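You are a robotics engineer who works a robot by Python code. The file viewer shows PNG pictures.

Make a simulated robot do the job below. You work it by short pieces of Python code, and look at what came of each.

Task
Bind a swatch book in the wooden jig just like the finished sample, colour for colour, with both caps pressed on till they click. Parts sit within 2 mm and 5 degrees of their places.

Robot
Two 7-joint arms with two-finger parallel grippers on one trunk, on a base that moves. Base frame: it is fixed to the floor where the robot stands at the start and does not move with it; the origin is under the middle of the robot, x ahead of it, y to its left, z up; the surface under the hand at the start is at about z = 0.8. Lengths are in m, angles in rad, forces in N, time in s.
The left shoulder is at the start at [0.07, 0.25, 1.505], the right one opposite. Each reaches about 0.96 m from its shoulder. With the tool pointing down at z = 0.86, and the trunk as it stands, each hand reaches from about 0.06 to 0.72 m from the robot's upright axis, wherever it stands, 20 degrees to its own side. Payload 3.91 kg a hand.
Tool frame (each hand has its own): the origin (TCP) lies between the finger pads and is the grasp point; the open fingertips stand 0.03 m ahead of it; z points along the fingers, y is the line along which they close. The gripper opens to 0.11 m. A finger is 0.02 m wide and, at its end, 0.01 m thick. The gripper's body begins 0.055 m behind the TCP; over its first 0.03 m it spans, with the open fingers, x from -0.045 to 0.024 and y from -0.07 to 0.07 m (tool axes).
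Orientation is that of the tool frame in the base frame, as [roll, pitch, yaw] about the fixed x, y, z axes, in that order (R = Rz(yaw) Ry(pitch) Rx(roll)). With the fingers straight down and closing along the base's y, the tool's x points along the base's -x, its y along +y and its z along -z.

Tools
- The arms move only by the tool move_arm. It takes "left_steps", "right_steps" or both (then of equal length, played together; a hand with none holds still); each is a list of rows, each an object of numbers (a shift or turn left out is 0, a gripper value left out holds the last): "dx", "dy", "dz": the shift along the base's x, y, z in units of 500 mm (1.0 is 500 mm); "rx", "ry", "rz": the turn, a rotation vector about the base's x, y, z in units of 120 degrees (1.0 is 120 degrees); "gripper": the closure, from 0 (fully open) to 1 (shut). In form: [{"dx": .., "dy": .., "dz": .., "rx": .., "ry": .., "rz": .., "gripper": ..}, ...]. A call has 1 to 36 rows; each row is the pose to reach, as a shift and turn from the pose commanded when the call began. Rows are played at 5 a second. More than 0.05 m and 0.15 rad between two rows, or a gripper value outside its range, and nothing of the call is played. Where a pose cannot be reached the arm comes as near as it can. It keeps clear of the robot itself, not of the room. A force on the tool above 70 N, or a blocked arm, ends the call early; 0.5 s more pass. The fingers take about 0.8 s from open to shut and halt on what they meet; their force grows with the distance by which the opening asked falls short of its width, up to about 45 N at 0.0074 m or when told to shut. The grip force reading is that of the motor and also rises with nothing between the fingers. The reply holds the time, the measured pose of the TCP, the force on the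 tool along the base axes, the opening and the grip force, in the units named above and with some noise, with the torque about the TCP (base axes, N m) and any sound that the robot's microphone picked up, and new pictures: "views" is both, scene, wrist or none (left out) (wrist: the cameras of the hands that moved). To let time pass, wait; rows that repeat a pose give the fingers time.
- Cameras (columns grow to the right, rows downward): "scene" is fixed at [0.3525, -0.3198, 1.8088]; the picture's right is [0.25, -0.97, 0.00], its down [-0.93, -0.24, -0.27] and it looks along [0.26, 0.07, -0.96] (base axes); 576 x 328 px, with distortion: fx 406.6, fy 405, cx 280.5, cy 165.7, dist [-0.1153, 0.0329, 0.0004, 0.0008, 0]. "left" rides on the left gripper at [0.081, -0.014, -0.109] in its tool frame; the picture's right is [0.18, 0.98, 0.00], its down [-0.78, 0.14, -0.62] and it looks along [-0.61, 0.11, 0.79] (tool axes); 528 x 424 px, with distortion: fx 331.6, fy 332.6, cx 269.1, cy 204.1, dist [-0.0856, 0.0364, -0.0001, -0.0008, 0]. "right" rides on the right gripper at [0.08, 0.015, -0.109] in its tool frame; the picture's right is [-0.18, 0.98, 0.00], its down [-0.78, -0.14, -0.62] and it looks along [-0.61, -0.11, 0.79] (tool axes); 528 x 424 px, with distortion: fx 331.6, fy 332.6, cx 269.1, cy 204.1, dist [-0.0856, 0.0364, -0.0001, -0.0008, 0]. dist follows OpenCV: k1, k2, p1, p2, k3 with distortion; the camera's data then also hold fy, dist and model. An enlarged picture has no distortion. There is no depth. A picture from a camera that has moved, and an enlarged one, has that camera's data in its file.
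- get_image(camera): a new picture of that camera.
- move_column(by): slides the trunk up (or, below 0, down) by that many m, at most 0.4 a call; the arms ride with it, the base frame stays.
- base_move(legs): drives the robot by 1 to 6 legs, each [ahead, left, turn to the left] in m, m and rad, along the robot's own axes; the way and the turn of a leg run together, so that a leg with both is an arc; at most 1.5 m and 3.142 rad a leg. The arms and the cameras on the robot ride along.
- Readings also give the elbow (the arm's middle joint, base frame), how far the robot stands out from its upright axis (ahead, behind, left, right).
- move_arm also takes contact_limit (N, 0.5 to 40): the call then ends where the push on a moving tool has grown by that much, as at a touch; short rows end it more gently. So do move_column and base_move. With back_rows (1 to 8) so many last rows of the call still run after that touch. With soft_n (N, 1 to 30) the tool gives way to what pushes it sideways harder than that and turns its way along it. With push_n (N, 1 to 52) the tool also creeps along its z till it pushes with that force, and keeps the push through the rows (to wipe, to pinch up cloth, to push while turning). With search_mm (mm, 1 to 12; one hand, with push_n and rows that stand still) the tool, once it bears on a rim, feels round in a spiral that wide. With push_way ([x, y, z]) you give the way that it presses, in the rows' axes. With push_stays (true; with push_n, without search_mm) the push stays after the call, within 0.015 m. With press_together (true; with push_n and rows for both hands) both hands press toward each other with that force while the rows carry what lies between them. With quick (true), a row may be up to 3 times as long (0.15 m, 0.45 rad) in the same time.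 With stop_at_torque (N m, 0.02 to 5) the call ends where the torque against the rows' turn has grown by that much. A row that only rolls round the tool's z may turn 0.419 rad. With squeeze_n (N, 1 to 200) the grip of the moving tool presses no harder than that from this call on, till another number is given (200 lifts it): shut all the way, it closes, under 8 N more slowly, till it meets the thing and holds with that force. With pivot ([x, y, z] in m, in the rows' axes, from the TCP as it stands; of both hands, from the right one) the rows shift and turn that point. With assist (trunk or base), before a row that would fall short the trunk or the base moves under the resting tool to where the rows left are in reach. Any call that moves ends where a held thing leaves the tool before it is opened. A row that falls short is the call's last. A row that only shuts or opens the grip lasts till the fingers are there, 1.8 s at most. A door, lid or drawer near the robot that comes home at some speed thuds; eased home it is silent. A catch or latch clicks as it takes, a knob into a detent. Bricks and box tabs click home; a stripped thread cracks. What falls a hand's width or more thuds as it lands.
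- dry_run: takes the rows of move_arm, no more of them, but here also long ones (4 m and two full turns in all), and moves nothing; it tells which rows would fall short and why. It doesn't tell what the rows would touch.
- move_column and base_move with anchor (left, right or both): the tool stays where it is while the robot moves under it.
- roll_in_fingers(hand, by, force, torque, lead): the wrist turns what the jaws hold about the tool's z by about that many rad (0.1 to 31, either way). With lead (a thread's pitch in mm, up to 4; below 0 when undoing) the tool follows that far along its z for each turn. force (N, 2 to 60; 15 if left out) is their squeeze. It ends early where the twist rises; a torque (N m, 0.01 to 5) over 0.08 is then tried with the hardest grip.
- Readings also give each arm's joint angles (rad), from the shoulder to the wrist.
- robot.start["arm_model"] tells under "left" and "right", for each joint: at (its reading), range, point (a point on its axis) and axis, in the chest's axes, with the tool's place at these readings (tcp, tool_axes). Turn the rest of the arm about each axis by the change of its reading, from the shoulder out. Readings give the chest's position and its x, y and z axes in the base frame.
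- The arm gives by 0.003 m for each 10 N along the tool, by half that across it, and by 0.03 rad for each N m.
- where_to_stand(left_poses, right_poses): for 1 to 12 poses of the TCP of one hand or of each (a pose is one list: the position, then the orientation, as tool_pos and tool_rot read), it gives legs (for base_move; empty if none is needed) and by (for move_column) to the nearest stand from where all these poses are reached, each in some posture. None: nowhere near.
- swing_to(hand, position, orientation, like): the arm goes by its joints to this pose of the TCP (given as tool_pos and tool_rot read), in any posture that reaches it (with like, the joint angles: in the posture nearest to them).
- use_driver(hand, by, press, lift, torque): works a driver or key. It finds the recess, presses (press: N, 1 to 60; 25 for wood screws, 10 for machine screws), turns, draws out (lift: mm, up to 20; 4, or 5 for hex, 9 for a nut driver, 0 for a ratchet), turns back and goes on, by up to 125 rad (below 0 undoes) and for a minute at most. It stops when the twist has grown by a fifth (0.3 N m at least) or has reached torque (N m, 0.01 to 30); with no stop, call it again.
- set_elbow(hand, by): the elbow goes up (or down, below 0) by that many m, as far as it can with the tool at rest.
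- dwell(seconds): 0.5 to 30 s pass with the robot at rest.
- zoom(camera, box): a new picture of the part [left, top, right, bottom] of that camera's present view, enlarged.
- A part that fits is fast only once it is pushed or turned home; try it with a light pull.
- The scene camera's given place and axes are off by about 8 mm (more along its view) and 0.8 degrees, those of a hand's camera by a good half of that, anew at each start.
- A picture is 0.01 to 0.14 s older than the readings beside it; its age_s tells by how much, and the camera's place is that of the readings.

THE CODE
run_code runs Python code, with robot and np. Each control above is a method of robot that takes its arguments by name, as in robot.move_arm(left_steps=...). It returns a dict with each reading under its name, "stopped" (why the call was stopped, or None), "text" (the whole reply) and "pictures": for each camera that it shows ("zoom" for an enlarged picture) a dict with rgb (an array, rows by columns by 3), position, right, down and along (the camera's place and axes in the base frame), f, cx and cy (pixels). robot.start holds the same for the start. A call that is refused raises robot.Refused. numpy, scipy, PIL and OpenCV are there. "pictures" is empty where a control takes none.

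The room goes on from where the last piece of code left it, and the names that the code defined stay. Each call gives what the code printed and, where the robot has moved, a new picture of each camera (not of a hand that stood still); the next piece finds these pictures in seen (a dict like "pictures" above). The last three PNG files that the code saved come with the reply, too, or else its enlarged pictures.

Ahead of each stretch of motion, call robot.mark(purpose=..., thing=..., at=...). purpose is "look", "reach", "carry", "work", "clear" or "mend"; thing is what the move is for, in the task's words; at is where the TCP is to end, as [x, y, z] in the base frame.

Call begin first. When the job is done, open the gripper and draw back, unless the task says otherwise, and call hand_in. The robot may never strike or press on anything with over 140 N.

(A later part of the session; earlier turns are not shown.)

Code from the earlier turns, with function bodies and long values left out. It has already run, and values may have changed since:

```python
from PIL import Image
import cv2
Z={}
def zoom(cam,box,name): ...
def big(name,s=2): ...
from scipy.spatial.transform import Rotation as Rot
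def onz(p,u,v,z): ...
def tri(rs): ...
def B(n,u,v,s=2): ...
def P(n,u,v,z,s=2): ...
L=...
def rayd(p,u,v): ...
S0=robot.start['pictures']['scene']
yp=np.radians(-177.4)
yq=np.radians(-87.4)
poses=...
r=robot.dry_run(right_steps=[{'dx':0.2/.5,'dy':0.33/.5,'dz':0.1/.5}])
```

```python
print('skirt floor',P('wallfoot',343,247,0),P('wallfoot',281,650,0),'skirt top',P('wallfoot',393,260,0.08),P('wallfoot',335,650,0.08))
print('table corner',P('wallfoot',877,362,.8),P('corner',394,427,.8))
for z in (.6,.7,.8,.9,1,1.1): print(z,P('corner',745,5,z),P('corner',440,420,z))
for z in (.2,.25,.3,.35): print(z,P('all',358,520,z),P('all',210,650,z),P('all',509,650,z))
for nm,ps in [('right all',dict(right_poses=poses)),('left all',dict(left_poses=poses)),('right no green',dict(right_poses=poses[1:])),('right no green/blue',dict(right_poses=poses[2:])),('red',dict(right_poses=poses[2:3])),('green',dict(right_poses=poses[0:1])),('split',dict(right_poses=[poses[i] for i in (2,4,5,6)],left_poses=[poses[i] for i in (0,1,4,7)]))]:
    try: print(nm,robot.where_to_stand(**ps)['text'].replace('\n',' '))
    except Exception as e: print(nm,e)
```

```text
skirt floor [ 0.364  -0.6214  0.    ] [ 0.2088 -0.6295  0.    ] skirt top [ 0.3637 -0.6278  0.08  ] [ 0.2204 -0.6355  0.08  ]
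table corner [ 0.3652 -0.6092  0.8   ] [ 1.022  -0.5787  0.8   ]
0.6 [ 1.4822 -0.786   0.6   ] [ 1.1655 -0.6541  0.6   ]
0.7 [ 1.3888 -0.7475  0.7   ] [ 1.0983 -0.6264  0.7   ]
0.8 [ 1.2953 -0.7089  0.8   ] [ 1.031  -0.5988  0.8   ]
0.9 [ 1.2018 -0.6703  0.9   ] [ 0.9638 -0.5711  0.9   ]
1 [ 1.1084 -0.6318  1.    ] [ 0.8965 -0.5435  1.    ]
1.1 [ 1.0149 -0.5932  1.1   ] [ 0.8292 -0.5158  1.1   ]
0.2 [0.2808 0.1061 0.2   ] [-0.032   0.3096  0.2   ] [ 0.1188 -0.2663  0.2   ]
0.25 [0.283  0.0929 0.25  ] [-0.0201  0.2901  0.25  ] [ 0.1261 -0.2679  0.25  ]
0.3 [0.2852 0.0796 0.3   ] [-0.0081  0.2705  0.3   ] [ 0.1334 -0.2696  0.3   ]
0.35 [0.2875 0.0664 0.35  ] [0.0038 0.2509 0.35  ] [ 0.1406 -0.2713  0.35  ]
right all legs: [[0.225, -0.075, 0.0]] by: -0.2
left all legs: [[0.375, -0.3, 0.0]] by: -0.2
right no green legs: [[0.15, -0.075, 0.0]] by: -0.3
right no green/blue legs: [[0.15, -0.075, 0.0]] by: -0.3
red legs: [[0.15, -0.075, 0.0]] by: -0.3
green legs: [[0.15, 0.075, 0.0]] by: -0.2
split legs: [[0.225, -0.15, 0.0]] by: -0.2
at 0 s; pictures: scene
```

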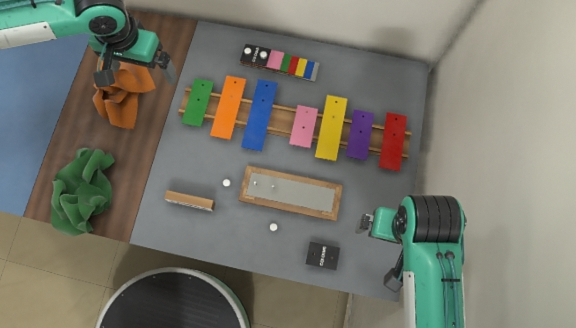

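```python
AM=robot.start['arm_model']
def fk(q,side='right'):
    m=AM[side]; T=np.eye(4); pts=[];axs=[]
    for i in range(7):
        p=np.array(m['point'][i]);a=np.array(m['axis'][i]);a=a/np.linalg.norm(a)
        pts.append(T[:3,:3]@p+T[:3,3]);axs.append(T[:3,:3]@a)
        R=Rot.from_rotvec(a*(q[i]-m['at'][i])).as_matrix();M=np.eye(4);M[:3,:3]=R;M[:3,3]=p-R@p;T=T@M
    return T[:3,:3]@np.array(m['tcp'])+T[:3,3],T[:3,:3]@np.array(m['tool_axes']).T,np.array(pts),np.array(axs)
def Rdown(yaw): return Rot.from_euler('xyz',[np.pi,0,yaw]).as_matrix()
def sim(bx,by,hd,h,seq,kn=0.0):
    Rb=Rot.from_euler('z',hd).as_matrix();ob=np.array([bx,by,1.5045-h])+Rb@np.array([.006,-.002,0])
    q=np.array(AM['right']['at']);q0=q.copy();lo,hi=np.array(AM['right']['range']).T
    for nm,tp,ty in seq:
        tp_=Rb.T@(np.array(tp)-ob);tR=Rb.T@Rdown(np.radians(ty));ymin=9
        for it in range(150):
            p,R,pts,axs=fk(q);e=np.r_[tp_-p,Rot.from_matrix(tR@R.T).as_rotvec()]
            s=max(np.linalg.norm(e[:3])/.01,np.linalg.norm(e[3:])/.04,1)
            J=np.vstack([np.cross(axs,p-pts).T,axs.T]);Ji=J.T@np.linalg.inv(J@J.T+1e-4*np.eye(6))
            q=np.clip(q+Ji@e/s+kn*(np.eye(7)-Ji@J)@(q0-q),lo,hi)
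            ymin=min(ymin,(Rb@pts[3]+ob)[1])
            if np.linalg.norm(e)<1e-4:break
        print('  %-7s err %.3f'%(nm,np.linalg.norm(e)),'elbow',(Rb@pts[3]+ob).round(2),'ymin %.2f'%ymin,q.round(2))
J_=('jig',[.56,-.28,.845],-87.4)
seq=[('blue',[.755,-.162,.845],-177.4),J_,('yel',[.765,-.35,.845],-177.4),J_,('red',[.768,-.513,.845],-177.4),J_,('green',[.74,.006,.845],-177.4),J_,('cover',[.427,-.405,.845],-87),('coverup',[.427,-.405,.9],-87),J_,('cap2',[.465,-.272,.83],-87),('cap1',[.543,-.129,.83],-87)]
for st in [(0.0,0,np.radians(35),.22),(0.02,0,np.radians(30),.22),(0.15,.06,np.radians(15),.15)]:
  for kn in (0,.05):
    print(st,kn);sim(*st,seq,kn)
```

```text
.17] ymin -0.53 [-0.88  1.14  0.39  1.99  1.08 -1.23 -0.76]
  yel     err 0.000 elbow [ 0.41 -0.45  1.1 ] ymin -0.53 [-0.05  1.09  0.04  1.27  1.11 -1.42  0.28]
  jig     err 0.000 elbow [ 0.32 -0.53  1.17] ymin -0.53 [-0.88  1.14  0.39  1.99  1.08 -1.22 -0.76]
  red     err 0.000 elbow [ 0.41 -0.47  1.13] ymin -0.53 [-0.13  1.17  0.13  0.9   1.26 -1.32 -0.12]
  jig     err 0.000 elbow [ 0.32 -0.53  1.17] ymin -0.53 [-0.89  1.15  0.39  1.99  1.09 -1.21 -0.76]
  green   err 0.000 elbow [ 0.47 -0.24  1.  ] ymin -0.53 [ 0.48  0.59 -0.32  1.39  0.67 -1.72  0.73]
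  jig     err 0.000 elbow [ 0.33 -0.53  1.19] ymin -0.53 [-0.93  1.19  0.4   1.99  1.1  -1.18 -0.74]
  cover   err 0.000 elbow [ 0.09 -0.52  1.14] ymin -0.55 [-1.15  0.57  0.77  2.11  0.97 -1.32 -1.25]
  coverup err 0.000 elbow [ 0.08 -0.51  1.14] ymin -0.52 [-1.15  0.53  0.93  2.21  1.03 -1.47 -1.28]
  jig     err 0.000 elbow [ 0.26 -0.5   1.07] ymin -0.52 [-0.65  0.85  0.43  1.99  0.92 -1.51 -0.95]
  cap2    err 0.000 elbow [ 0.18 -0.5   1.07] ymin -0.50 [-0.85  0.71  0.44  2.19  0.8  -1.46 -0.9 ]
  cap1    err 0.000 elbow [ 0.31 -0.42  1.  ] ymin -0.50 [-0.26  0.74  0.    2.05  0.72 -1.68 -0.69]
(0.0, 0, np.float64(0.6108652381980153), 0.22) 0.05
  blue    err 0.000 elbow [ 0.44 -0.36  1.03] ymin -0.41 [ 0.24  0.84 -0.14  1.43  0.85 -1.62  0.55]
  jig     err 0.000 elbow [ 0.3  -0.52  1.14] ymin -0.52 [-0.8   1.05  0.39  1.99  1.03 -1.32 -0.82]
  yel     err 0.000 elbow [ 0.4  -0.43  1.07] ymin -0.52 [-0.03  0.99  0.17  1.27  0.98 -1.51  0.22]
  jig     err 0.000 elbow [ 0.29 -0.52  1.12] ymin -0.52 [-0.75  0.99  0.4   1.99  1.   -1.38 -0.85]
  red     err 0.000 elbow [ 0.41 -0.45  1.1 ] ymin -0.52 [-0.08  1.07  0.32  0.9   1.04 -1.43 -0.17]
  jig     err 0.000 elbow [ 0.28 -0.51  1.1 ] ymin -0.51 [-0.73  0.95  0.4   1.99  0.99 -1.41 -0.88]
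  green   err 0.000 elbow [ 0.46 -0.24  0.99] ymin -0.51 [ 0.47  0.57 -0.29  1.39  0.64 -1.73  0.71]
  jig     err 0.000 elbow [ 0.31 -0.53  1.15] ymin -0.53 [-0.82  1.08  0.39  1.99  1.05 -1.29 -0.8 ]
  cover   err 0.007 elbow [ 0.09 -0.52  1.14] ymin -0.54 [-1.15  0.57  0.77  2.11  0.97 -1.31 -1.24]
  coverup err 0.000 elbow [ 0.08 -0.51  1.14] ymin -0.52 [-1.15  0.53  0.93  2.21  1.03 -1.47 -1.28]
  jig     err 0.000 elbow [ 0.27 -0.5   1.08] ymin -0.52 [-0.68  0.9   0.41  1.99  0.95 -1.47 -0.92]
  cap2    err 0.000 elbow [ 0.2  -0.52  1.11] ymin -0.52 [-0.92  0.81  0.42  2.19  0.84 -1.37 -0.81]
  cap1    err 0.000 elbow [ 0.36 -0.45  1.06] ymin -0.52 [-0.22  0.98 -0.19  2.05  0.86 -1.49 -0.51]
(0.02, 0, np.float64(0.5235987755982988), 0.22) 0
  blue    err 0.000 elbow [ 0.44 -0.36  1.02] ymin -0.44 [ 0.33  0.76 -0.23  1.45  0.8  -1.66  0.56]
  jig     err 0.000 elbow [ 0.35 -0.54  1.2 ] ymin -0.54 [-0.72  1.3   0.14  2.02  1.1  -1.15 -0.66]
  yel     err 0.000 elbow [ 0.41 -0.46  1.09] ymin -0.54 [ 0.11  1.05 -0.11  1.31  1.06 -1.45  0.31]
  jig     err 0.000 elbow [ 0.36 -0.54  1.2 ] ymin -0.54 [-0.73  1.31  0.14  2.02  1.1  -1.14 -0.65]
  red     err 0.000 elbow [ 0.41 -0.49  1.13] ymin -0.54 [ 0.02  1.18 -0.07  0.98  1.26 -1.32 -0.06]
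  jig     err 0.000 elbow [ 0.36 -0.54  1.2 ] ymin -0.54 [-0.74  1.33  0.14  2.02  1.11 -1.12 -0.64]
  green   err 0.000 elbow [ 0.47 -0.24  0.99] ymin -0.54 [ 0.53  0.49 -0.38  1.38  0.61 -1.74  0.72]
  jig     err 0.000 elbow [ 0.38 -0.54  1.23] ymin -0.54 [-0.78  1.4   0.13  2.02  1.13 -1.05 -0.61]
  cover   err 0.000 elbow [ 0.1  -0.54  1.15] ymin -0.57 [-1.15  0.68  0.7   2.15  0.95 -1.29 -1.18]
  coverup err 0.000 elbow [ 0.08 -0.54  1.14] ymin -0.54 [-1.15  0.63  0.85  2.25  1.02 -1.45 -1.21]
  jig     err 0.000 elbow [ 0.28 -0.52  1.08] ymin -0.54 [-0.56  0.95  0.25  2.02  0.93 -1.48 -0.87]
  cap2    err 0.000 elbow [ 0.2  -0.53  1.08] ymin -0.53 [-0.79  0.83  0.29  2.21  0.79 -1.43 -0.81]
  cap1    err 0.000 elbow [ 0.32 -0.43  0.99] ymin -0.53 [-0.14  0.75 -0.17  2.06  0.71 -1.69 -0.65]
(0.02, 0, np.float64(0.5235987755982988), 0.22) 0.05
  blue    err 0.000 elbow [ 0.44 -0.36  1.02] ymin -0.44 [ 0.33  0.76 -0.23  1.45  0.79 -1.66  0.56]
  jig     err 0.000 elbow [ 0.34 -0.54  1.18] ymin -0.54 [-0.69  1.24  0.15  2.02  1.07 -1.2  -0.69]
  yel     err 0.000 elbow [ 0.41 -0.45  1.07] ymin -0.54 [ 0.1   0.98 -0.01  1.31  0.98 -1.52  0.27]
  jig     err 0.000 elbow [ 0.32 -0.54  1.14] ymin -0.54 [-0.64  1.14  0.19  2.02  1.03 -1.3  -0.75]
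  red     err 0.000 elbow [ 0.4  -0.47  1.09] ymin -0.54 [ 0.03  1.06  0.15  0.98  1.05 -1.44 -0.11]
  jig     err 0.000 elbow [ 0.3  -0.53  1.12] ymin -0.53 [-0.61  1.07  0.21  2.02  1.   -1.37 -0.79]
  green   err 0.000 elbow [ 0.47 -0.24  0.99] ymin -0.53 [ 0.52  0.48 -0.37  1.38  0.6  -1.75  0.71]
  jig     err 0.000 elbow [ 0.35 -0.54  1.19] ymin -0.54 [-0.71  1.28  0.15  2.02  1.09 -1.17 -0.67]
  cover   err 0.000 elbow [ 0.1  -0.54  1.15] ymin -0.56 [-1.15  0.68  0.7   2.15  0.95 -1.3  -1.18]
  coverup err 0.000 elbow [ 0.08 -0.54  1.14] ymin -0.54 [-1.15  0.62  0.85  2.25  1.02 -1.46 -1.22]
  jig     err 0.000 elbow [ 0.28 -0.52  1.09] ymin -0.54 [-0.58  0.98  0.24  2.02  0.95 -1.45 -0.85]
  cap2    err 0.000 elbow [ 0.23 -0.54  1.11] ymin -0.54 [-0.84  0.94  0.26  2.21  0.83 -1.35 -0.72]
  cap1    err 0.000 elbow [ 0.37 -0.45  1.04] ymin -0.54 [-0.07  0.93 -0.35  2.06  0.82 -1.55 -0.51]
(0.15, 0.06, np.float64(0.2617993877991494), 0.15) 0
  blue    err 0.000 elbow [ 0.44 -0.36  1.04] ymin -0.46 [ 0.25  0.62 -0.39  1.58  0.66 -1.6   0.54]
  jig     err 0.000 elbow [ 0.36 -0.53  1.22] ymin -0.53 [-0.26  1.25 -0.52  2.03  0.86 -1.08 -0.66]
  yel     err 0.000 elbow [ 0.42 -0.45  1.11] ymin -0.53 [ 0.15  0.92 -0.31  1.43  0.94 -1.39  0.29]
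  jig     err 0.000 elbow [ 0.36 -0.53  1.22] ymin -0.53 [-0.27  1.25 -0.52  2.03  0.86 -1.08 -0.66]
  red     err 0.000 elbow [ 0.42 -0.49  1.16] ymin -0.53 [ 0.16  1.07 -0.32  1.09  1.17 -1.24 -0.07]
  jig     err 0.000 elbow [ 0.36 -0.53  1.22] ymin -0.53 [-0.27  1.25 -0.52  2.03  0.86 -1.08 -0.66]
  green   err 0.000 elbow [ 0.46 -0.23  1.  ] ymin -0.53 [ 0.35  0.3  -0.49  1.53  0.43 -1.71  0.68]
  jig     err 0.000 elbow [ 0.36 -0.53  1.22] ymin -0.53 [-0.27  1.25 -0.51  2.03  0.86 -1.08 -0.66]
  cover   err 0.000 elbow [ 0.42 -0.54  1.38] ymin -0.55 [-0.63  1.71 -0.79  2.07  0.39 -0.42 -0.05]
  coverup err 0.000 elbow [ 0.44 -0.52  1.44] ymin -0.54 [-0.52  1.88 -0.93  2.2   0.27 -0.37  0.14]
  jig     err 0.000 elbow [ 0.33 -0.52  1.19] ymin -0.55 [-0.41  1.13 -0.3   2.03  0.83 -1.18 -0.76]
  cap2    err 0.000 elbow [ 0.29 -0.54  1.21] ymin -0.54 [-0.67  1.15 -0.28  2.17  0.63 -1.07 -0.6 ]
  cap1    err 0.000 elbow [ 0.33 -0.43  1.06] ymin -0.54 [-0.14  0.76 -0.53  2.08  0.55 -1.51 -0.64]
(0.15, 0.06, np.float64(0.2617993877991494), 0.15) 0.05
  blue    err 0.000 elbow [ 0.44 -0.35  1.04] ymin -0.46 [ 0.25  0.62 -0.39  1.58  0.66 -1.6   0.53]
  jig     err 0.000 elbow [ 0.36 -0.53  1.22] ymin -0.53 [-0.3   1.23 -0.47  2.03  0.86 -1.1  -0.68]
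  yel     err 0.000 elbow [ 0.41 -0.44  1.1 ] ymin -0.53 [ 0.12  0.86 -0.21  1.43  0.87 -1.44  0.24]
  jig     err 0.000 elbow [ 0.35 -0.53  1.21] ymin -0.53 [-0.34  1.21 -0.41  2.03  0.85 -1.12 -0.7 ]
  red     err 0.000 elbow [ 0.41 -0.47  1.14] ymin -0.53 [ 0.12  0.98 -0.13  1.09  1.04 -1.32 -0.12]
  jig     err 0.000 elbow [ 0.34 -0.53  1.2 ] ymin -0.53 [-0.37  1.17 -0.35  2.03  0.84 -1.15 -0.73]
  green   err 0.000 elbow [ 0.46 -0.23  1.  ] ymin -0.53 [ 0.36  0.32 -0.51  1.53  0.45 -1.7   0.69]
  jig     err 0.000 elbow [ 0.36 -0.53  1.22] ymin -0.53 [-0.27  1.25 -0.51  2.03  0.86 -1.08 -0.67]
  cover   err 0.000 elbow [ 0.42 -0.54  1.38] ymin -0.55 [-0.56  1.7  -0.85  2.07  0.41 -0.42 -0.08]
  coverup err 0.000 elbow [ 0.43 -0.52  1.44] ymin -0.54 [-0.42  1.86 -1.    2.2   0.35 -0.38  0.04]
  jig     err 0.000 elbow [ 0.37 -0.53  1.22] ymin -0.55 [-0.25  1.26 -0.54  2.03  0.86 -1.07 -0.66]
  cap2    err 0.000 elbow [ 0.34 -0.54  1.24] ymin -0.54 [-0.48  1.3  -0.57  2.17  0.62 -0.97 -0.43]
  cap1    err 0.000 elbow [ 0.37 -0.45  1.09] ymin -0.54 [-0.03  0.87 -0.7   2.08  0.61 -1.43 -0.53]
at 0 s; pictures: none, as the robot has not moved
```

```python
seq=[('blue',[.755,-.162,.845],-177.4),J_,('red',[.765,-.513,.845],-177.4),J_,('green',[.74,.006,.845],-177.4),J_,('cover',[.427,-.405,.845],-87),('coverup',[.427,-.405,.9],-87),J_,('cap2',[.465,-.272,.83],-87),('cap1',[.543,-.129,.83],-87)]
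for st in [(0.03,0.08,np.radians(33),.25),(0.035,0.08,np.radians(25),.27),(0.12,.13,np.radians(15),.2)]:
  for kn in (.03,):
    print(st,kn);sim(*st,seq,kn)
p=zoom('scene',[0,200,230,328],'floor'); big('floor')
```

```text
(0.03, 0.08, np.float64(0.5759586531581288), 0.25) 0.03
  blue    err 0.000 elbow [ 0.43 -0.35  1.03] ymin -0.35 [ 0.07  0.96 -0.01  1.55  0.96 -1.62  0.52]
  jig     err 0.000 elbow [ 0.24 -0.46  1.09] ymin -0.46 [-0.92  0.87  0.67  2.02  1.05 -1.44 -1.07]
  red     err 0.000 elbow [ 0.42 -0.4   1.08] ymin -0.46 [-0.15  1.1   0.46  0.84  1.03 -1.47 -0.32]
  jig     err 0.000 elbow [ 0.23 -0.45  1.07] ymin -0.45 [-0.85  0.82  0.67  2.02  1.01 -1.51 -1.1 ]
  green   err 0.000 elbow [ 0.46 -0.22  0.96] ymin -0.45 [ 0.33  0.64 -0.15  1.59  0.68 -1.82  0.67]
  jig     err 0.000 elbow [ 0.24 -0.46  1.1 ] ymin -0.46 [-0.94  0.88  0.67  2.02  1.05 -1.43 -1.06]
  cover   err 0.007 elbow [ 0.06 -0.42  1.1 ] ymin -0.46 [-1.15  0.46  0.97  2.05  1.05 -1.41 -1.52]
  coverup err 0.001 elbow [ 0.06 -0.42  1.1 ] ymin -0.43 [-1.15  0.43  1.12  2.13  1.11 -1.56 -1.53]
  jig     err 0.000 elbow [ 0.22 -0.44  1.05] ymin -0.44 [-0.8   0.77  0.67  2.02  0.98 -1.56 -1.14]
  cap2    err 0.000 elbow [ 0.14 -0.44  1.07] ymin -0.44 [-1.01  0.62  0.68  2.21  0.89 -1.46 -1.11]
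  cap1    err 0.000 elbow [ 0.31 -0.42  1.04] ymin -0.44 [-0.54  0.91  0.19  2.17  0.87 -1.56 -0.69]
(0.035, 0.08, np.float64(0.4363323129985824), 0.27) 0.03
  blue    err 0.000 elbow [ 0.43 -0.34  0.99] ymin -0.39 [ 0.35  0.84 -0.21  1.51  0.87 -1.73  0.49]
  jig     err 0.000 elbow [ 0.26 -0.49  1.09] ymin -0.49 [-0.74  1.08  0.46  2.03  1.1  -1.44 -0.97]
  red     err 0.000 elbow [ 0.41 -0.42  1.07] ymin -0.49 [ 0.21  1.11  0.09  0.87  1.02 -1.51 -0.26]
  jig     err 0.000 elbow [ 0.25 -0.48  1.06] ymin -0.48 [-0.67  1.    0.46  2.03  1.05 -1.53 -1.01]
  green   err 0.000 elbow [ 0.46 -0.22  0.94] ymin -0.47 [ 0.51  0.53 -0.33  1.53  0.65 -1.87  0.66]
  jig     err 0.000 elbow [ 0.26 -0.49  1.1 ] ymin -0.49 [-0.76  1.1   0.46  2.03  1.11 -1.42 -0.96]
  cover   err 0.000 elbow [ 0.06 -0.46  1.08] ymin -0.49 [-1.11  0.64  0.9   2.11  1.06 -1.46 -1.43]
  coverup err 0.000 elbow [ 0.06 -0.46  1.09] ymin -0.46 [-1.12  0.63  1.05  2.18  1.14 -1.59 -1.42]
  jig     err 0.000 elbow [ 0.24 -0.47  1.04] ymin -0.47 [-0.63  0.96  0.46  2.03  1.03 -1.57 -1.04]
  cap2    err 0.000 elbow [ 0.15 -0.47  1.05] ymin -0.47 [-0.88  0.8   0.55  2.24  0.92 -1.52 -1.02]
  cap1    err 0.000 elbow [ 0.32 -0.43  1.01] ymin -0.47 [-0.2   0.98 -0.12  2.15  0.91 -1.63 -0.65]
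(0.12, 0.13, np.float64(0.2617993877991494), 0.2) 0.03
  blue    err 0.000 elbow [ 0.42 -0.32  1.02] ymin -0.39 [ 0.28  0.74 -0.31  1.57  0.78 -1.64  0.44]
  jig     err 0.000 elbow [ 0.35 -0.48  1.27] ymin -0.48 [-0.66  1.49 -0.12  2.    1.12 -0.91 -0.79]
  red     err 0.000 elbow [ 0.42 -0.4   1.12] ymin -0.48 [ 0.31  1.04 -0.18  0.87  1.08 -1.37 -0.3 ]
  jig     err 0.000 elbow [ 0.28 -0.47  1.18] ymin -0.47 [-0.67  1.21  0.1   2.    1.03 -1.18 -0.96]
  green   err 0.000 elbow [ 0.44 -0.21  0.97] ymin -0.47 [ 0.38  0.44 -0.42  1.6   0.55 -1.78  0.62]
  jig     err 0.000 elbow [ 0.36 -0.48  1.28] ymin -0.48 [-0.57  1.52 -0.23  2.    1.13 -0.88 -0.77]
  cover   err 0.000 elbow [ 0.39 -0.46  1.4 ] ymin -0.48 [-0.34  1.88 -1.08  2.01  0.76 -0.2  -0.4 ]
  coverup err 0.000 elbow [ 0.4  -0.43  1.46] ymin -0.46 [-0.32  2.04 -1.12  2.1   0.76 -0.12 -0.35]
  jig     err 0.000 elbow [ 0.41 -0.46  1.32] ymin -0.46 [-0.96  1.7   0.04  2.    1.16 -0.72 -0.67]
  cap2    err 0.000 elbow [ 0.39 -0.47  1.33] ymin -0.47 [-0.63  1.68 -0.5   2.16  0.78 -0.64 -0.35]
  cap1    err 0.000 elbow [ 0.34 -0.43  1.1 ] ymin -0.48 [-0.11  1.06 -0.52  2.13  0.8  -1.39 -0.62]
at 0 s; pictures: floor.png
```

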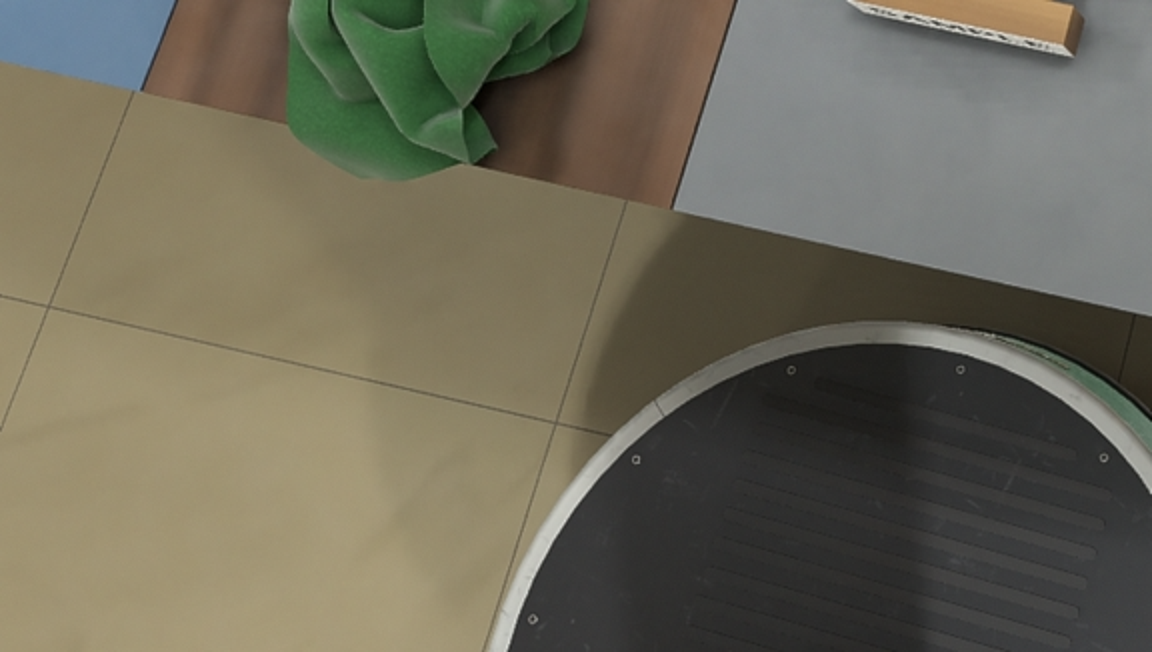

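```python
robot.mark(purpose='reach',thing='blue leaf',at=[0.75,-0.162,0.845])
r=robot.base_move(legs=[[0.048,0.067,0.454]]);print(r['text'])
```

```text
time: 1.9
left_tool_pos: [0.6048, 0.3895, 1.1308]
left_tool_rot: [3.139, -0.001, -2.687]
left_contact_force: [0.5, -1.0, -0.1]
left_ft_torque: [0.03, 0.01, 0.0]
left_width: 0.1099
left_finger_force: 0.2
left_joint angles: [1.262, 0.265, -1.562, 1.269, 1.304, -1.415, 1.025]
left_elbow: [0.2795, 0.5717, 1.3859]
right_tool_pos: [0.6805, -0.1725, 1.0655]
right_tool_rot: [3.138, -0.002, -2.689]
right_contact_force: [0.3, 0.3, 0.1]
right_ft_torque: [0.0, 0.01, -0.03]
right_width: 0.1099
right_finger_force: 0.1
right_joint angles: [0.068, 0.937, -0.18, 1.716, 0.934, -1.58, 0.223]
right_elbow: [0.3804, -0.3918, 1.2676]
trunk travel left (down, up): [-0.94, 0.0]
robot x, y, heading: [0.0345, 0.0726, 0.458]
stands out: [0.706, 0.29, 0.403, 0.654]
chest position: [0.0391, 0.0726, 1.5054]
chest axes: [[0.8984, 0.4393, -0.0029], [-0.4393, 0.8984, 0.003], [0.0039, -0.0014, 1.0]]
at 2 s; pictures: scene, right, left
```

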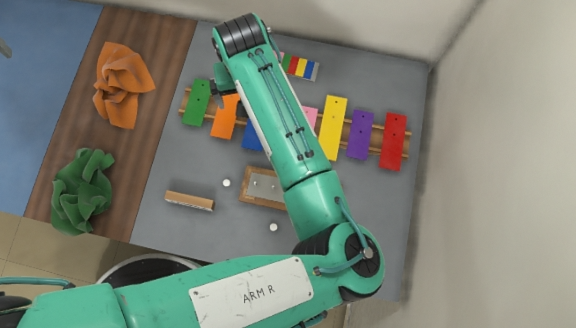

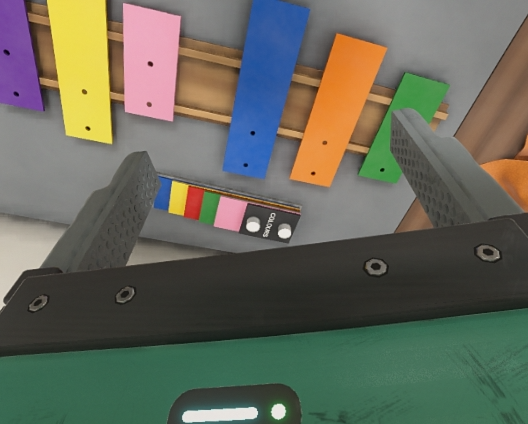

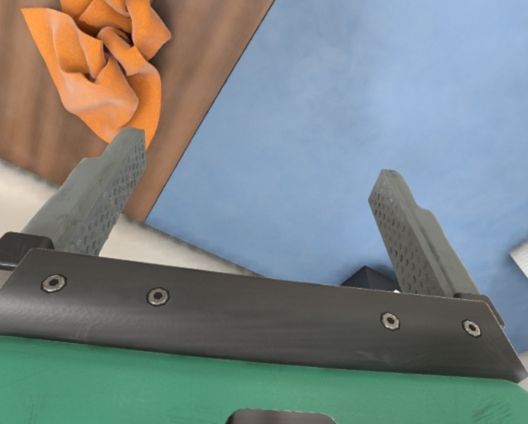

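```python
r=robot.move_column(by=-0.24,anchor='both');print(r['text'])
r=robot.get_image(camera='right');print(r['text'],r.keys())
for i in range(5):
    p=robot.get_image(camera='right')['pictures']['right'];print(p['position'],p['right'],p['along'])
```

```text
time: 5.8
left_tool_pos: [0.604, 0.3906, 1.1323]
left_tool_rot: [3.14, -0.001, -2.687]
left_contact_force: [0.3, 0.2, 0.7]
left_ft_torque: [0.01, 0.0, -0.03]
left_width: 0.1099
left_finger_force: 0.1
left_joint angles: [1.564, 0.295, -1.407, 1.375, 1.531, -1.728, 1.079]
left_elbow: [0.2909, 0.5875, 1.2648]
right_tool_pos: [0.6802, -0.1717, 1.0673]
right_tool_rot: [3.14, -0.003, -2.689]
right_contact_force: [0.4, -0.1, 0.2]
right_ft_torque: [0.0, -0.02, -0.01]
right_width: 0.1099
right_finger_force: 0.1
right_joint angles: [0.351, 1.112, -0.044, 1.923, 1.25, -2.016, 0.372]
right_elbow: [0.4327, -0.4024, 1.1068]
trunk travel left (down, up): [-0.7, 0.24]
robot x, y, heading: [0.0345, 0.0725, 0.456]
stands out: [0.707, 0.29, 0.422, 0.692]
chest position: [0.0373, 0.0758, 1.2665]
chest axes: [[0.8987, 0.4386, -0.0038], [-0.4386, 0.8987, 0.0016], [0.0041, 0.0003, 1.0]]
taken dict_keys(['stopped', 'text', 'taken', 'pictures'])
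[ 0.6013 -0.1933  1.1772] [-0.2702  0.9628  0.0026] [ 0.5903  0.1678 -0.7896]
[ 0.6013 -0.1933  1.1772] [-0.2702  0.9628  0.0026] [ 0.5903  0.1678 -0.7896]
[ 0.6013 -0.1933  1.1772] [-0.2702  0.9628  0.0026] [ 0.5903  0.1678 -0.7896]
[ 0.6013 -0.1933  1.1772] [-0.2702  0.9628  0.0026] [ 0.5903  0.1678 -0.7896]
[ 0.6013 -0.1933  1.1772] [-0.2702  0.9628  0.0026] [ 0.5903  0.1678 -0.7896]
at 6 s; pictures: scene
```

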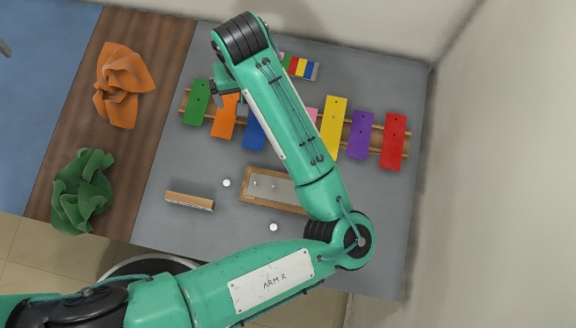

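```python
from scipy.optimize import least_squares
from scipy.ndimage import map_coordinates, gaussian_filter, gaussian_filter1d
def camR(p):
    M=np.c_[p['right'],p['down'],p['along']];u,s,vt=np.linalg.svd(M);return u@vt
# nominal mount
def mount_from(tp,tr,p):
    R=Rot.from_euler('xyz',tr).as_matrix();return R.T@(p['position']-np.array(tp)),R.T@camR(p)
m0=mount_from(robot.start['right_tool_pos'],robot.start['right_tool_rot'],robot.start['pictures']['right'])
m1=mount_from([0.6802,-0.1717,1.0673],[3.14,-0.003,-2.689],p)
print(m0,m1,robot.start['right_tool_rot'])
CAL=np.zeros(6)  # camera-frame shift, rotvec
def campose(p,cal=None):
    cal=CAL if cal is None else cal
    R=camR(p);return np.array(p['position'])+R@cal[:3],R@Rot.from_rotvec(cal[3:]).as_matrix()
def proj(p,X,cal=None):
    o,R=campose(p,cal);c=(np.asarray(X)-o)@R;x=c[...,0]/c[...,2];y=c[...,1]/c[...,2]
    if p.get('dist') is not None:
        k1,k2,p1,p2,k3=p['dist'];r2=x*x+y*y;g=1+k1*r2+k2*r2*r2
        x,y=x*g+2*p1*x*y+p2*(r2+2*x*x),y*g+p1*(r2+2*y*y)+2*p2*x*y
    return np.stack([p['f']*x+p['cx'],p.get('fy',p['f'])*y+p['cy']],-1)
def nrm(p,X):
    o,R=campose(p);c=(np.asarray(X)-o)@R;return c[...,:2]/c[...,2:]
def zat(p,X,w=88,cam='right'):
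    u,v=proj(p,X);h=w*424/528
    if not(4<u<524 and 4<v<420): return None
    l=float(np.clip(u-w/2,0,528-w));t=float(np.clip(v-h/2,0,424-h))
    return robot.zoom(camera=cam,box=[l,t,l+w,t+h])['pictures']['zoom']
def samp(z,X):
    uv=proj(z,X);im=z['rgb'].astype(float)
    return np.stack([map_coordinates(im[...,c],[uv[...,1],uv[...,0]],order=1,mode='nearest') for c in range(3)],-1)
def ortho(z,C,half=.012,n=160):
    g=np.linspace(half,-half,n);X=np.stack(np.broadcast_arrays(C[0]+g[:,None],C[1]+g[None,:],C[2]),-1);return samp(z,X),X
def hole(z,C,r0=.003,half=.012):
    im,X=ortho(z,C,half,200);bg=np.median(im.reshape(-1,3),0)
    d=np.linalg.norm(gaussian_filter(im,(1,1,0))-bg,axis=-1);m=np.clip(d/30,0,1)
    px=2*half/199;k=int(r0*1.5/px)+1;yy,xx=np.mgrid[-k:k+1,-k:k+1];rr=np.hypot(yy,xx)*px
    K=(rr<r0)/(rr<r0).sum()-((rr>r0*1.1)&(rr<r0*1.5))/((rr>r0*1.1)&(rr<r0*1.5)).sum()
    sc=cv2.filter2D(m,-1,K,borderType=cv2.BORDER_REPLICATE);i,j=np.unravel_index(sc.argmax(),sc.shape);c=X[i,j].copy()
    for it in range(2):
        th=np.linspace(0,2*np.pi,72,endpoint=False);rs=np.linspace(r0*1.5,r0*.6,90)
        Q=c+np.stack(np.broadcast_arrays(np.cos(th)[:,None]*rs,np.sin(th)[:,None]*rs,0),-1)
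        s=samp(z,Q);b=np.median(s[:,:12],1,keepdims=True);dd=np.linalg.norm(s-b,axis=-1)
        g=gaussian_filter1d(dd,1.5,axis=1,order=1);pts=[]
        for a in range(72):
            ga=g[a];t=max(.35*ga.max(),.4);idx=[k for k in range(1,89) if ga[k]>t and ga[k]>=ga[k-1] and ga[k]>=ga[k+1] and dd[a,min(k+6,89)]>12]
            if idx: pts.append(Q[a,idx[0],:2])
        pts=np.array(pts)
        f=least_squares(lambda x:(np.hypot(*(pts-x[:2]).T)-x[2])*1e3,[c[0],c[1],r0],loss='cauchy',f_scale=.08);c[:2]=f.x[:2]
    vis=np.ascontiguousarray(im.astype(np.uint8));to=lambda q:(int(round((C[1]+half-q[1])/px)),int(round((C[0]+half-q[0])/px)))
    for a in th[::3]: cv2.circle(vis,to(c[:2]+f.x[2]*np.array([np.cos(a),np.sin(a)])),0,(0,255,255),-1)
    return c,f.x[2],np.median(np.abs(f.fun)),vis
def sheet(v,name='sheet',n=5):
    v=list(v)
    while len(v)%n: v.append(np.zeros_like(v[0]))
    Image.fromarray(np.vstack([np.hstack(v[i:i+n]) for i in range(0,len(v),n)])).save(name+'.png')
PT={}
for k,(n,c,h) in L.items():
    PT[k+'1']=P(n,*h[0],.824);PT[k+'2']=P(n,*h[1],.824)
VIEWS=[];OBS=[]
def newview():
    p=robot.get_image(camera='right')['pictures']['right'];VIEWS.append(p);return len(VIEWS)-1
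def holes(vi,names,half=.012,r0=.003):
    p=VIEWS[vi];vs=[];out=[]
    for k in names:
        z=zat(p,PT[k])
        if z is None: continue
        try: c,rad,res,vis=hole(z,PT[k],r0,half)
        except Exception as e: print(k,'fail',e);continue
        cv2.putText(vis,k,(2,14),0,.5,(255,255,255),1);vs.append(vis)
        print(k,c,'d',((c-PT[k])[:2]*1e3).round(2),'r %.2f res %.3f'%(rad*1e3,res));out.append((vi,k,nrm(p,c)))
    if vs: sheet(vs)
    return out
v0=newview();o0=holes(v0,list(PT),half=.014)
```

```text
(array([ 0.08 ,  0.015, -0.109]), array([[-0.179 , -0.776 , -0.6048],
       [ 0.9839, -0.1405, -0.1108],
       [ 0.001 , -0.6149,  0.7886]])) (array([ 0.0807,  0.0153, -0.1096]), array([[-0.178 , -0.7748, -0.6066],
       [ 0.984 , -0.1411, -0.1085],
       [-0.0015, -0.6162,  0.7876]])) [3.14, -0.002, -3.141]
green1 [0.7736 0.0031 0.824 ] d [-10.    -6.05] r 3.00 res 0.020
green2 [0.7397 0.0214 0.824 ] d [ 0.13 14.08] r 3.51 res 0.307
orange1 [ 0.8025 -0.079   0.824 ] d [-10.68  -6.07] r 2.96 res 0.040
orange2 [ 0.7583 -0.0808  0.824 ] d [-10.24  -5.73] r 2.99 res 0.037
blue1 [ 0.8136 -0.1636  0.824 ] d [-10.94  -5.89] r 2.99 res 0.025
blue2 [ 0.7694 -0.1655  0.824 ] d [-10.73  -5.56] r 2.99 res 0.031
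pink1 [ 0.7659 -0.2844  0.824 ] d [-11.2   -4.92] r 2.99 res 0.030
pink2 [ 0.7218 -0.2863  0.824 ] d [-10.75  -4.82] r 2.97 res 0.019
yellow1 [ 0.8137 -0.3527  0.824 ] d [-11.78  -4.78] r 2.96 res 0.028
yellow2 [ 0.7696 -0.3547  0.824 ] d [-11.4   -4.64] r 2.97 res 0.017
purple1 [ 0.7915 -0.4293  0.824 ] d [-11.8   -4.18] r 2.98 res 0.030
purple2 [ 0.7474 -0.4313  0.824 ] d [-11.58  -4.15] r 2.97 res 0.039
at 6 s; pictures: sheet.png
```

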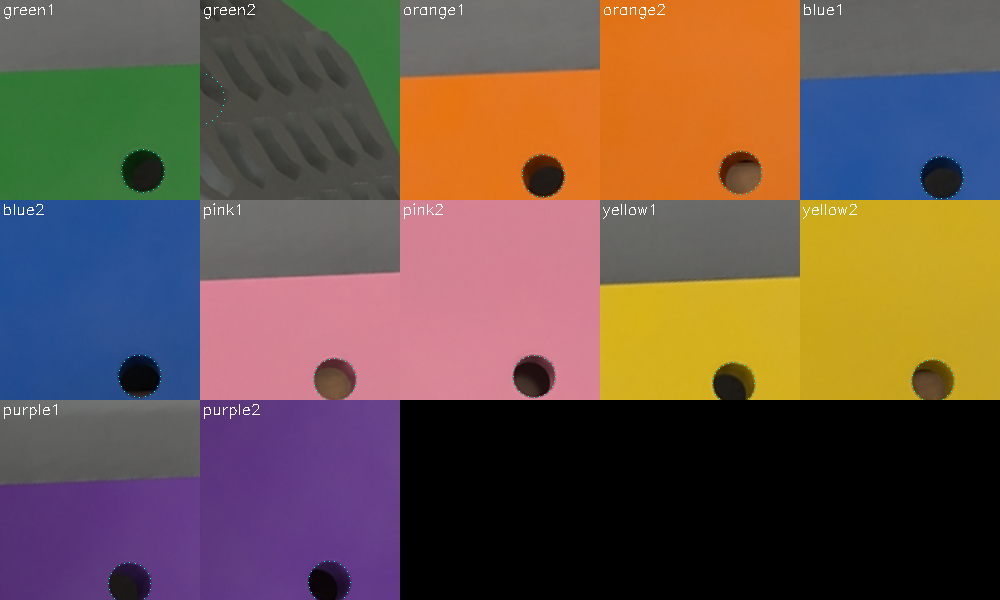

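```python
for k in PT: PT[k]=PT[k]+np.array([-.011,-.005,0])
o0=holes(v0,[k for k in PT if k!='green2']);OBS+=o0
MT=m0[0].copy();MR=m0[1].copy()
def toolpose(p):
    R=camR(p)@MR.T;return np.array(p['position'])-R@MT,R
def now(): return toolpose(robot.get_image(camera='right')['pictures']['right'])
def eul(R): return np.degrees(Rot.from_matrix(R).as_euler('xyz')).round(2)
CP,CR=now();CG=0.0
print(CP,eul(CR))
def gval(w): return float(np.clip(1-w/0.11,0,1))
def row(p,R,g):
    d=(np.asarray(p)-CP)/.5;rv=Rot.from_matrix(R@CR.T).as_rotvec()/np.radians(120)
    return dict(dx=float(d[0]),dy=float(d[1]),dz=float(d[2]),rx=float(rv[0]),ry=float(rv[1]),rz=float(rv[2]),gripper=float(g))
def plan(pts,R=None,g=None,v=.04,w=.135,rs=(0,1),gs=(0,1),rad=.03,nmin=2):
    R=CR if R is None else R;g=CG if g is None else g
    W=[CP]+[np.asarray(q,float) for q in pts];path=[W[0]]
    for i in range(1,len(W)-1):
        a,b,c=W[i-1:i+2];la,lc=np.linalg.norm(a-b),np.linalg.norm(c-b)
        p0=b+(a-b)*min(rad/la,.5);p2=b+(c-b)*min(rad/lc,.5)
        path+=[(1-t)**2*p0+2*t*(1-t)*b+t*t*p2 for t in np.linspace(0,1,12)]
    path=np.array(path+[W[-1]]);s=np.r_[0,np.cumsum(np.linalg.norm(np.diff(path,axis=0),axis=1)+1e-12)];Lp=s[-1];s/=Lp
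    rv=Rot.from_matrix(R@CR.T).as_rotvec()
    u=np.linspace(0,1,400);fr=np.clip((u-rs[0])/(rs[1]-rs[0]),0,1)
    cost=np.r_[0,np.cumsum(np.maximum(np.diff(u)*Lp/v,np.diff(fr)*np.linalg.norm(rv)/w)+1e-9)];T=cost[-1]
    n=max(nmin,int(np.ceil(T+1.5)));wt=np.minimum(1,np.minimum(np.arange(n)+.7,n-np.arange(n)-.3)/2.0);tt=np.cumsum(wt)/wt.sum()*T
    out=[]
    for t in tt:
        ui=np.interp(t,cost,u);f=np.clip((ui-rs[0])/(rs[1]-rs[0]),0,1);fg=np.clip((ui-gs[0])/(gs[1]-gs[0]),0,1)
        out.append((np.array([np.interp(ui,s,path[:,k]) for k in range(3)]),Rot.from_rotvec(rv*f).as_matrix()@CR,CG+(g-CG)*fg))
    return out
def brief(r):
    print({k:v for k,v in r.items() if k not in('text','pictures','chest axes','stands out','trunk travel left (down, up)') and not k.startswith('left')})
def play(pl,**kw):
    global CP,CR,CG,LAST
    r=robot.move_arm(right_steps=[row(*q) for q in pl],**kw);LAST=r
    CP,CR,CG=pl[-1][0].copy(),pl[-1][1].copy(),pl[-1][2]
    brief(r);p,R=now();print('cam-derived',p,eul(R),'minus cmd',((p-CP)*1e3).round(2))
    if r['stopped']: CP=p.copy()
    return r
def go(pts,R=None,g=None,kw={},**a): return play(plan(pts,R,g,**a),**kw)
def Ry(d): return Rdown(np.radians(d))
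robot.mark(purpose='reach',thing='blue leaf',at=[0.74,-0.167,0.845])
r=go([[0.738,-0.167,0.905]],Ry(-177.4),gval(.078))
v1=newview();o1=holes(v1,['blue1','blue2','orange1','orange2','pink1','pink2','yellow1','yellow2','green1','green2'])
```

```text
green1 [0.7737 0.0031 0.824 ] d [ 1.03 -1.11] r 2.98 res 0.029
orange1 [ 0.8025 -0.079   0.824 ] d [ 0.29 -1.08] r 2.96 res 0.029
orange2 [ 0.7583 -0.0808  0.824 ] d [ 0.76 -0.73] r 3.01 res 0.028
blue1 [ 0.8136 -0.1636  0.824 ] d [ 0.04 -0.9 ] r 2.97 res 0.024
blue2 [ 0.7694 -0.1655  0.824 ] d [ 0.25 -0.56] r 2.99 res 0.023
pink1 [ 0.7659 -0.2844  0.824 ] d [-0.25  0.08] r 2.98 res 0.030
pink2 [ 0.7218 -0.2864  0.824 ] d [0.26 0.15] r 2.98 res 0.023
yellow1 [ 0.8136 -0.3527  0.824 ] d [-0.8   0.24] r 2.96 res 0.027
yellow2 [ 0.7696 -0.3547  0.824 ] d [-0.37  0.33] r 2.97 res 0.020
purple1 [ 0.7915 -0.4293  0.824 ] d [-0.8   0.82] r 2.98 res 0.028
purple2 [ 0.7475 -0.4313  0.824 ] d [-0.57  0.88] r 2.96 res 0.030
[ 0.6795 -0.1714  1.0681] [ 179.78   -0.05 -154.01]
{'stopped': None, 'time': 8.1, 'right_tool_pos': [0.7358, -0.1662, 0.9059], 'right_tool_rot': [-3.137, -0.005, -3.096], 'right_contact_force': [0.1, 0.6, 0.3], 'right_ft_torque': [0.01, -0.03, -0.02], 'right_width': 0.0779, 'right_finger_force': 0.1, 'right_joint angles': [0.375, 1.059, -0.382, 1.637, 1.098, -1.642, 0.653], 'right_elbow': [0.4361, -0.3895, 1.0823], "right joints allow a turn about the tool's z of": [2.618, -3.665], 'robot x, y, heading': [0.0345, 0.0725, 0.456], 'chest position': [0.0361, 0.0749, 1.2644]}
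cam-derived [ 0.7366 -0.1671  0.9056] [-179.74   -0.2  -177.52] minus cmd [-1.37 -0.14  0.58]
blue1 [ 0.8123 -0.1606  0.824 ] d [-1.22  2.14] r 2.92 res 0.028
blue2 [ 0.769  -0.1624  0.824 ] d [-0.16  2.52] r 2.92 res 0.022
orange1 [ 0.8056 -0.0905  0.824 ] d [  3.41 -12.58] r 3.52 res 0.347
orange2 [ 0.7582 -0.0793  0.824 ] d [0.58 0.77] r 2.93 res 0.016
pink1 [ 0.7656 -0.279   0.824 ] d [-0.57  5.46] r 2.92 res 0.030
pink2 [ 0.7222 -0.281   0.824 ] d [0.68 5.52] r 2.91 res 0.018
yellow1 [ 0.8123 -0.3459  0.824 ] d [-2.13  7.06] r 2.91 res 0.021
yellow2 [ 0.7691 -0.3479  0.824 ] d [-0.86  7.17] r 2.92 res 0.029
at 8 s; pictures: scene, right, sheet.png
```

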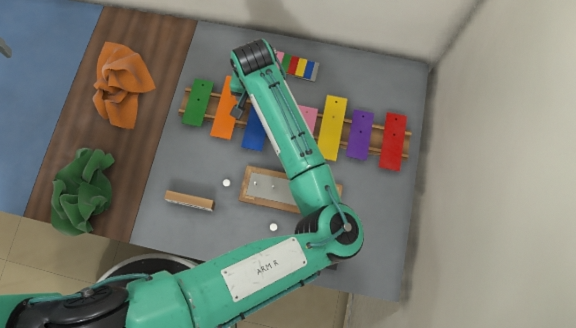

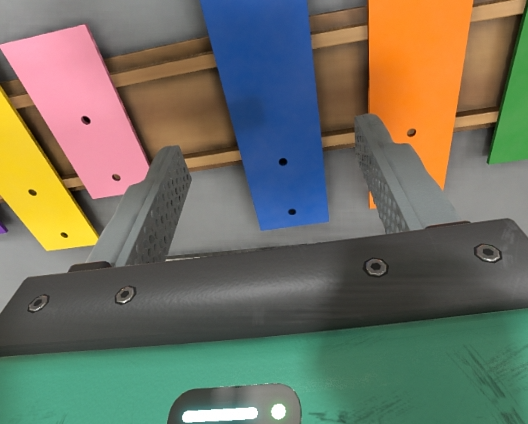

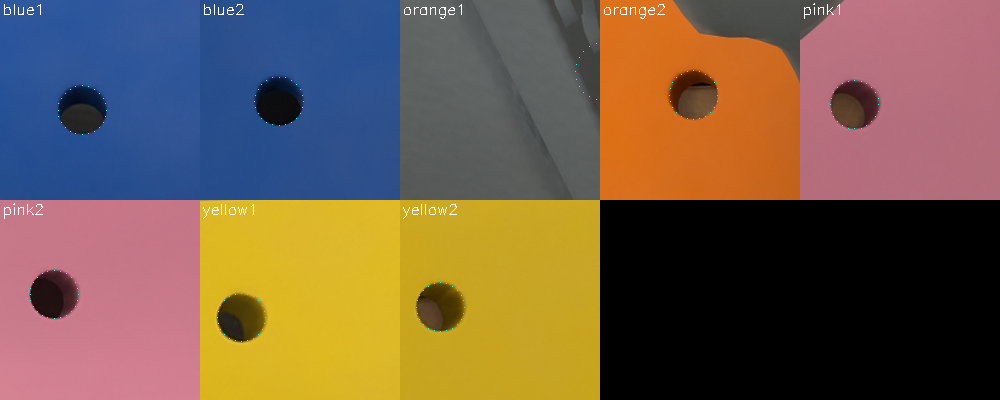

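```python
OBS+=[o for o in o1 if o[1]!='orange1']
p=zoom('right',[130,130,218,200],'fL78'); big('fL78')
p=zoom('right',[325,100,413,170],'fR78'); big('fR78')
```

```text
at 8 s; pictures: fL78.png, fR78.png
```

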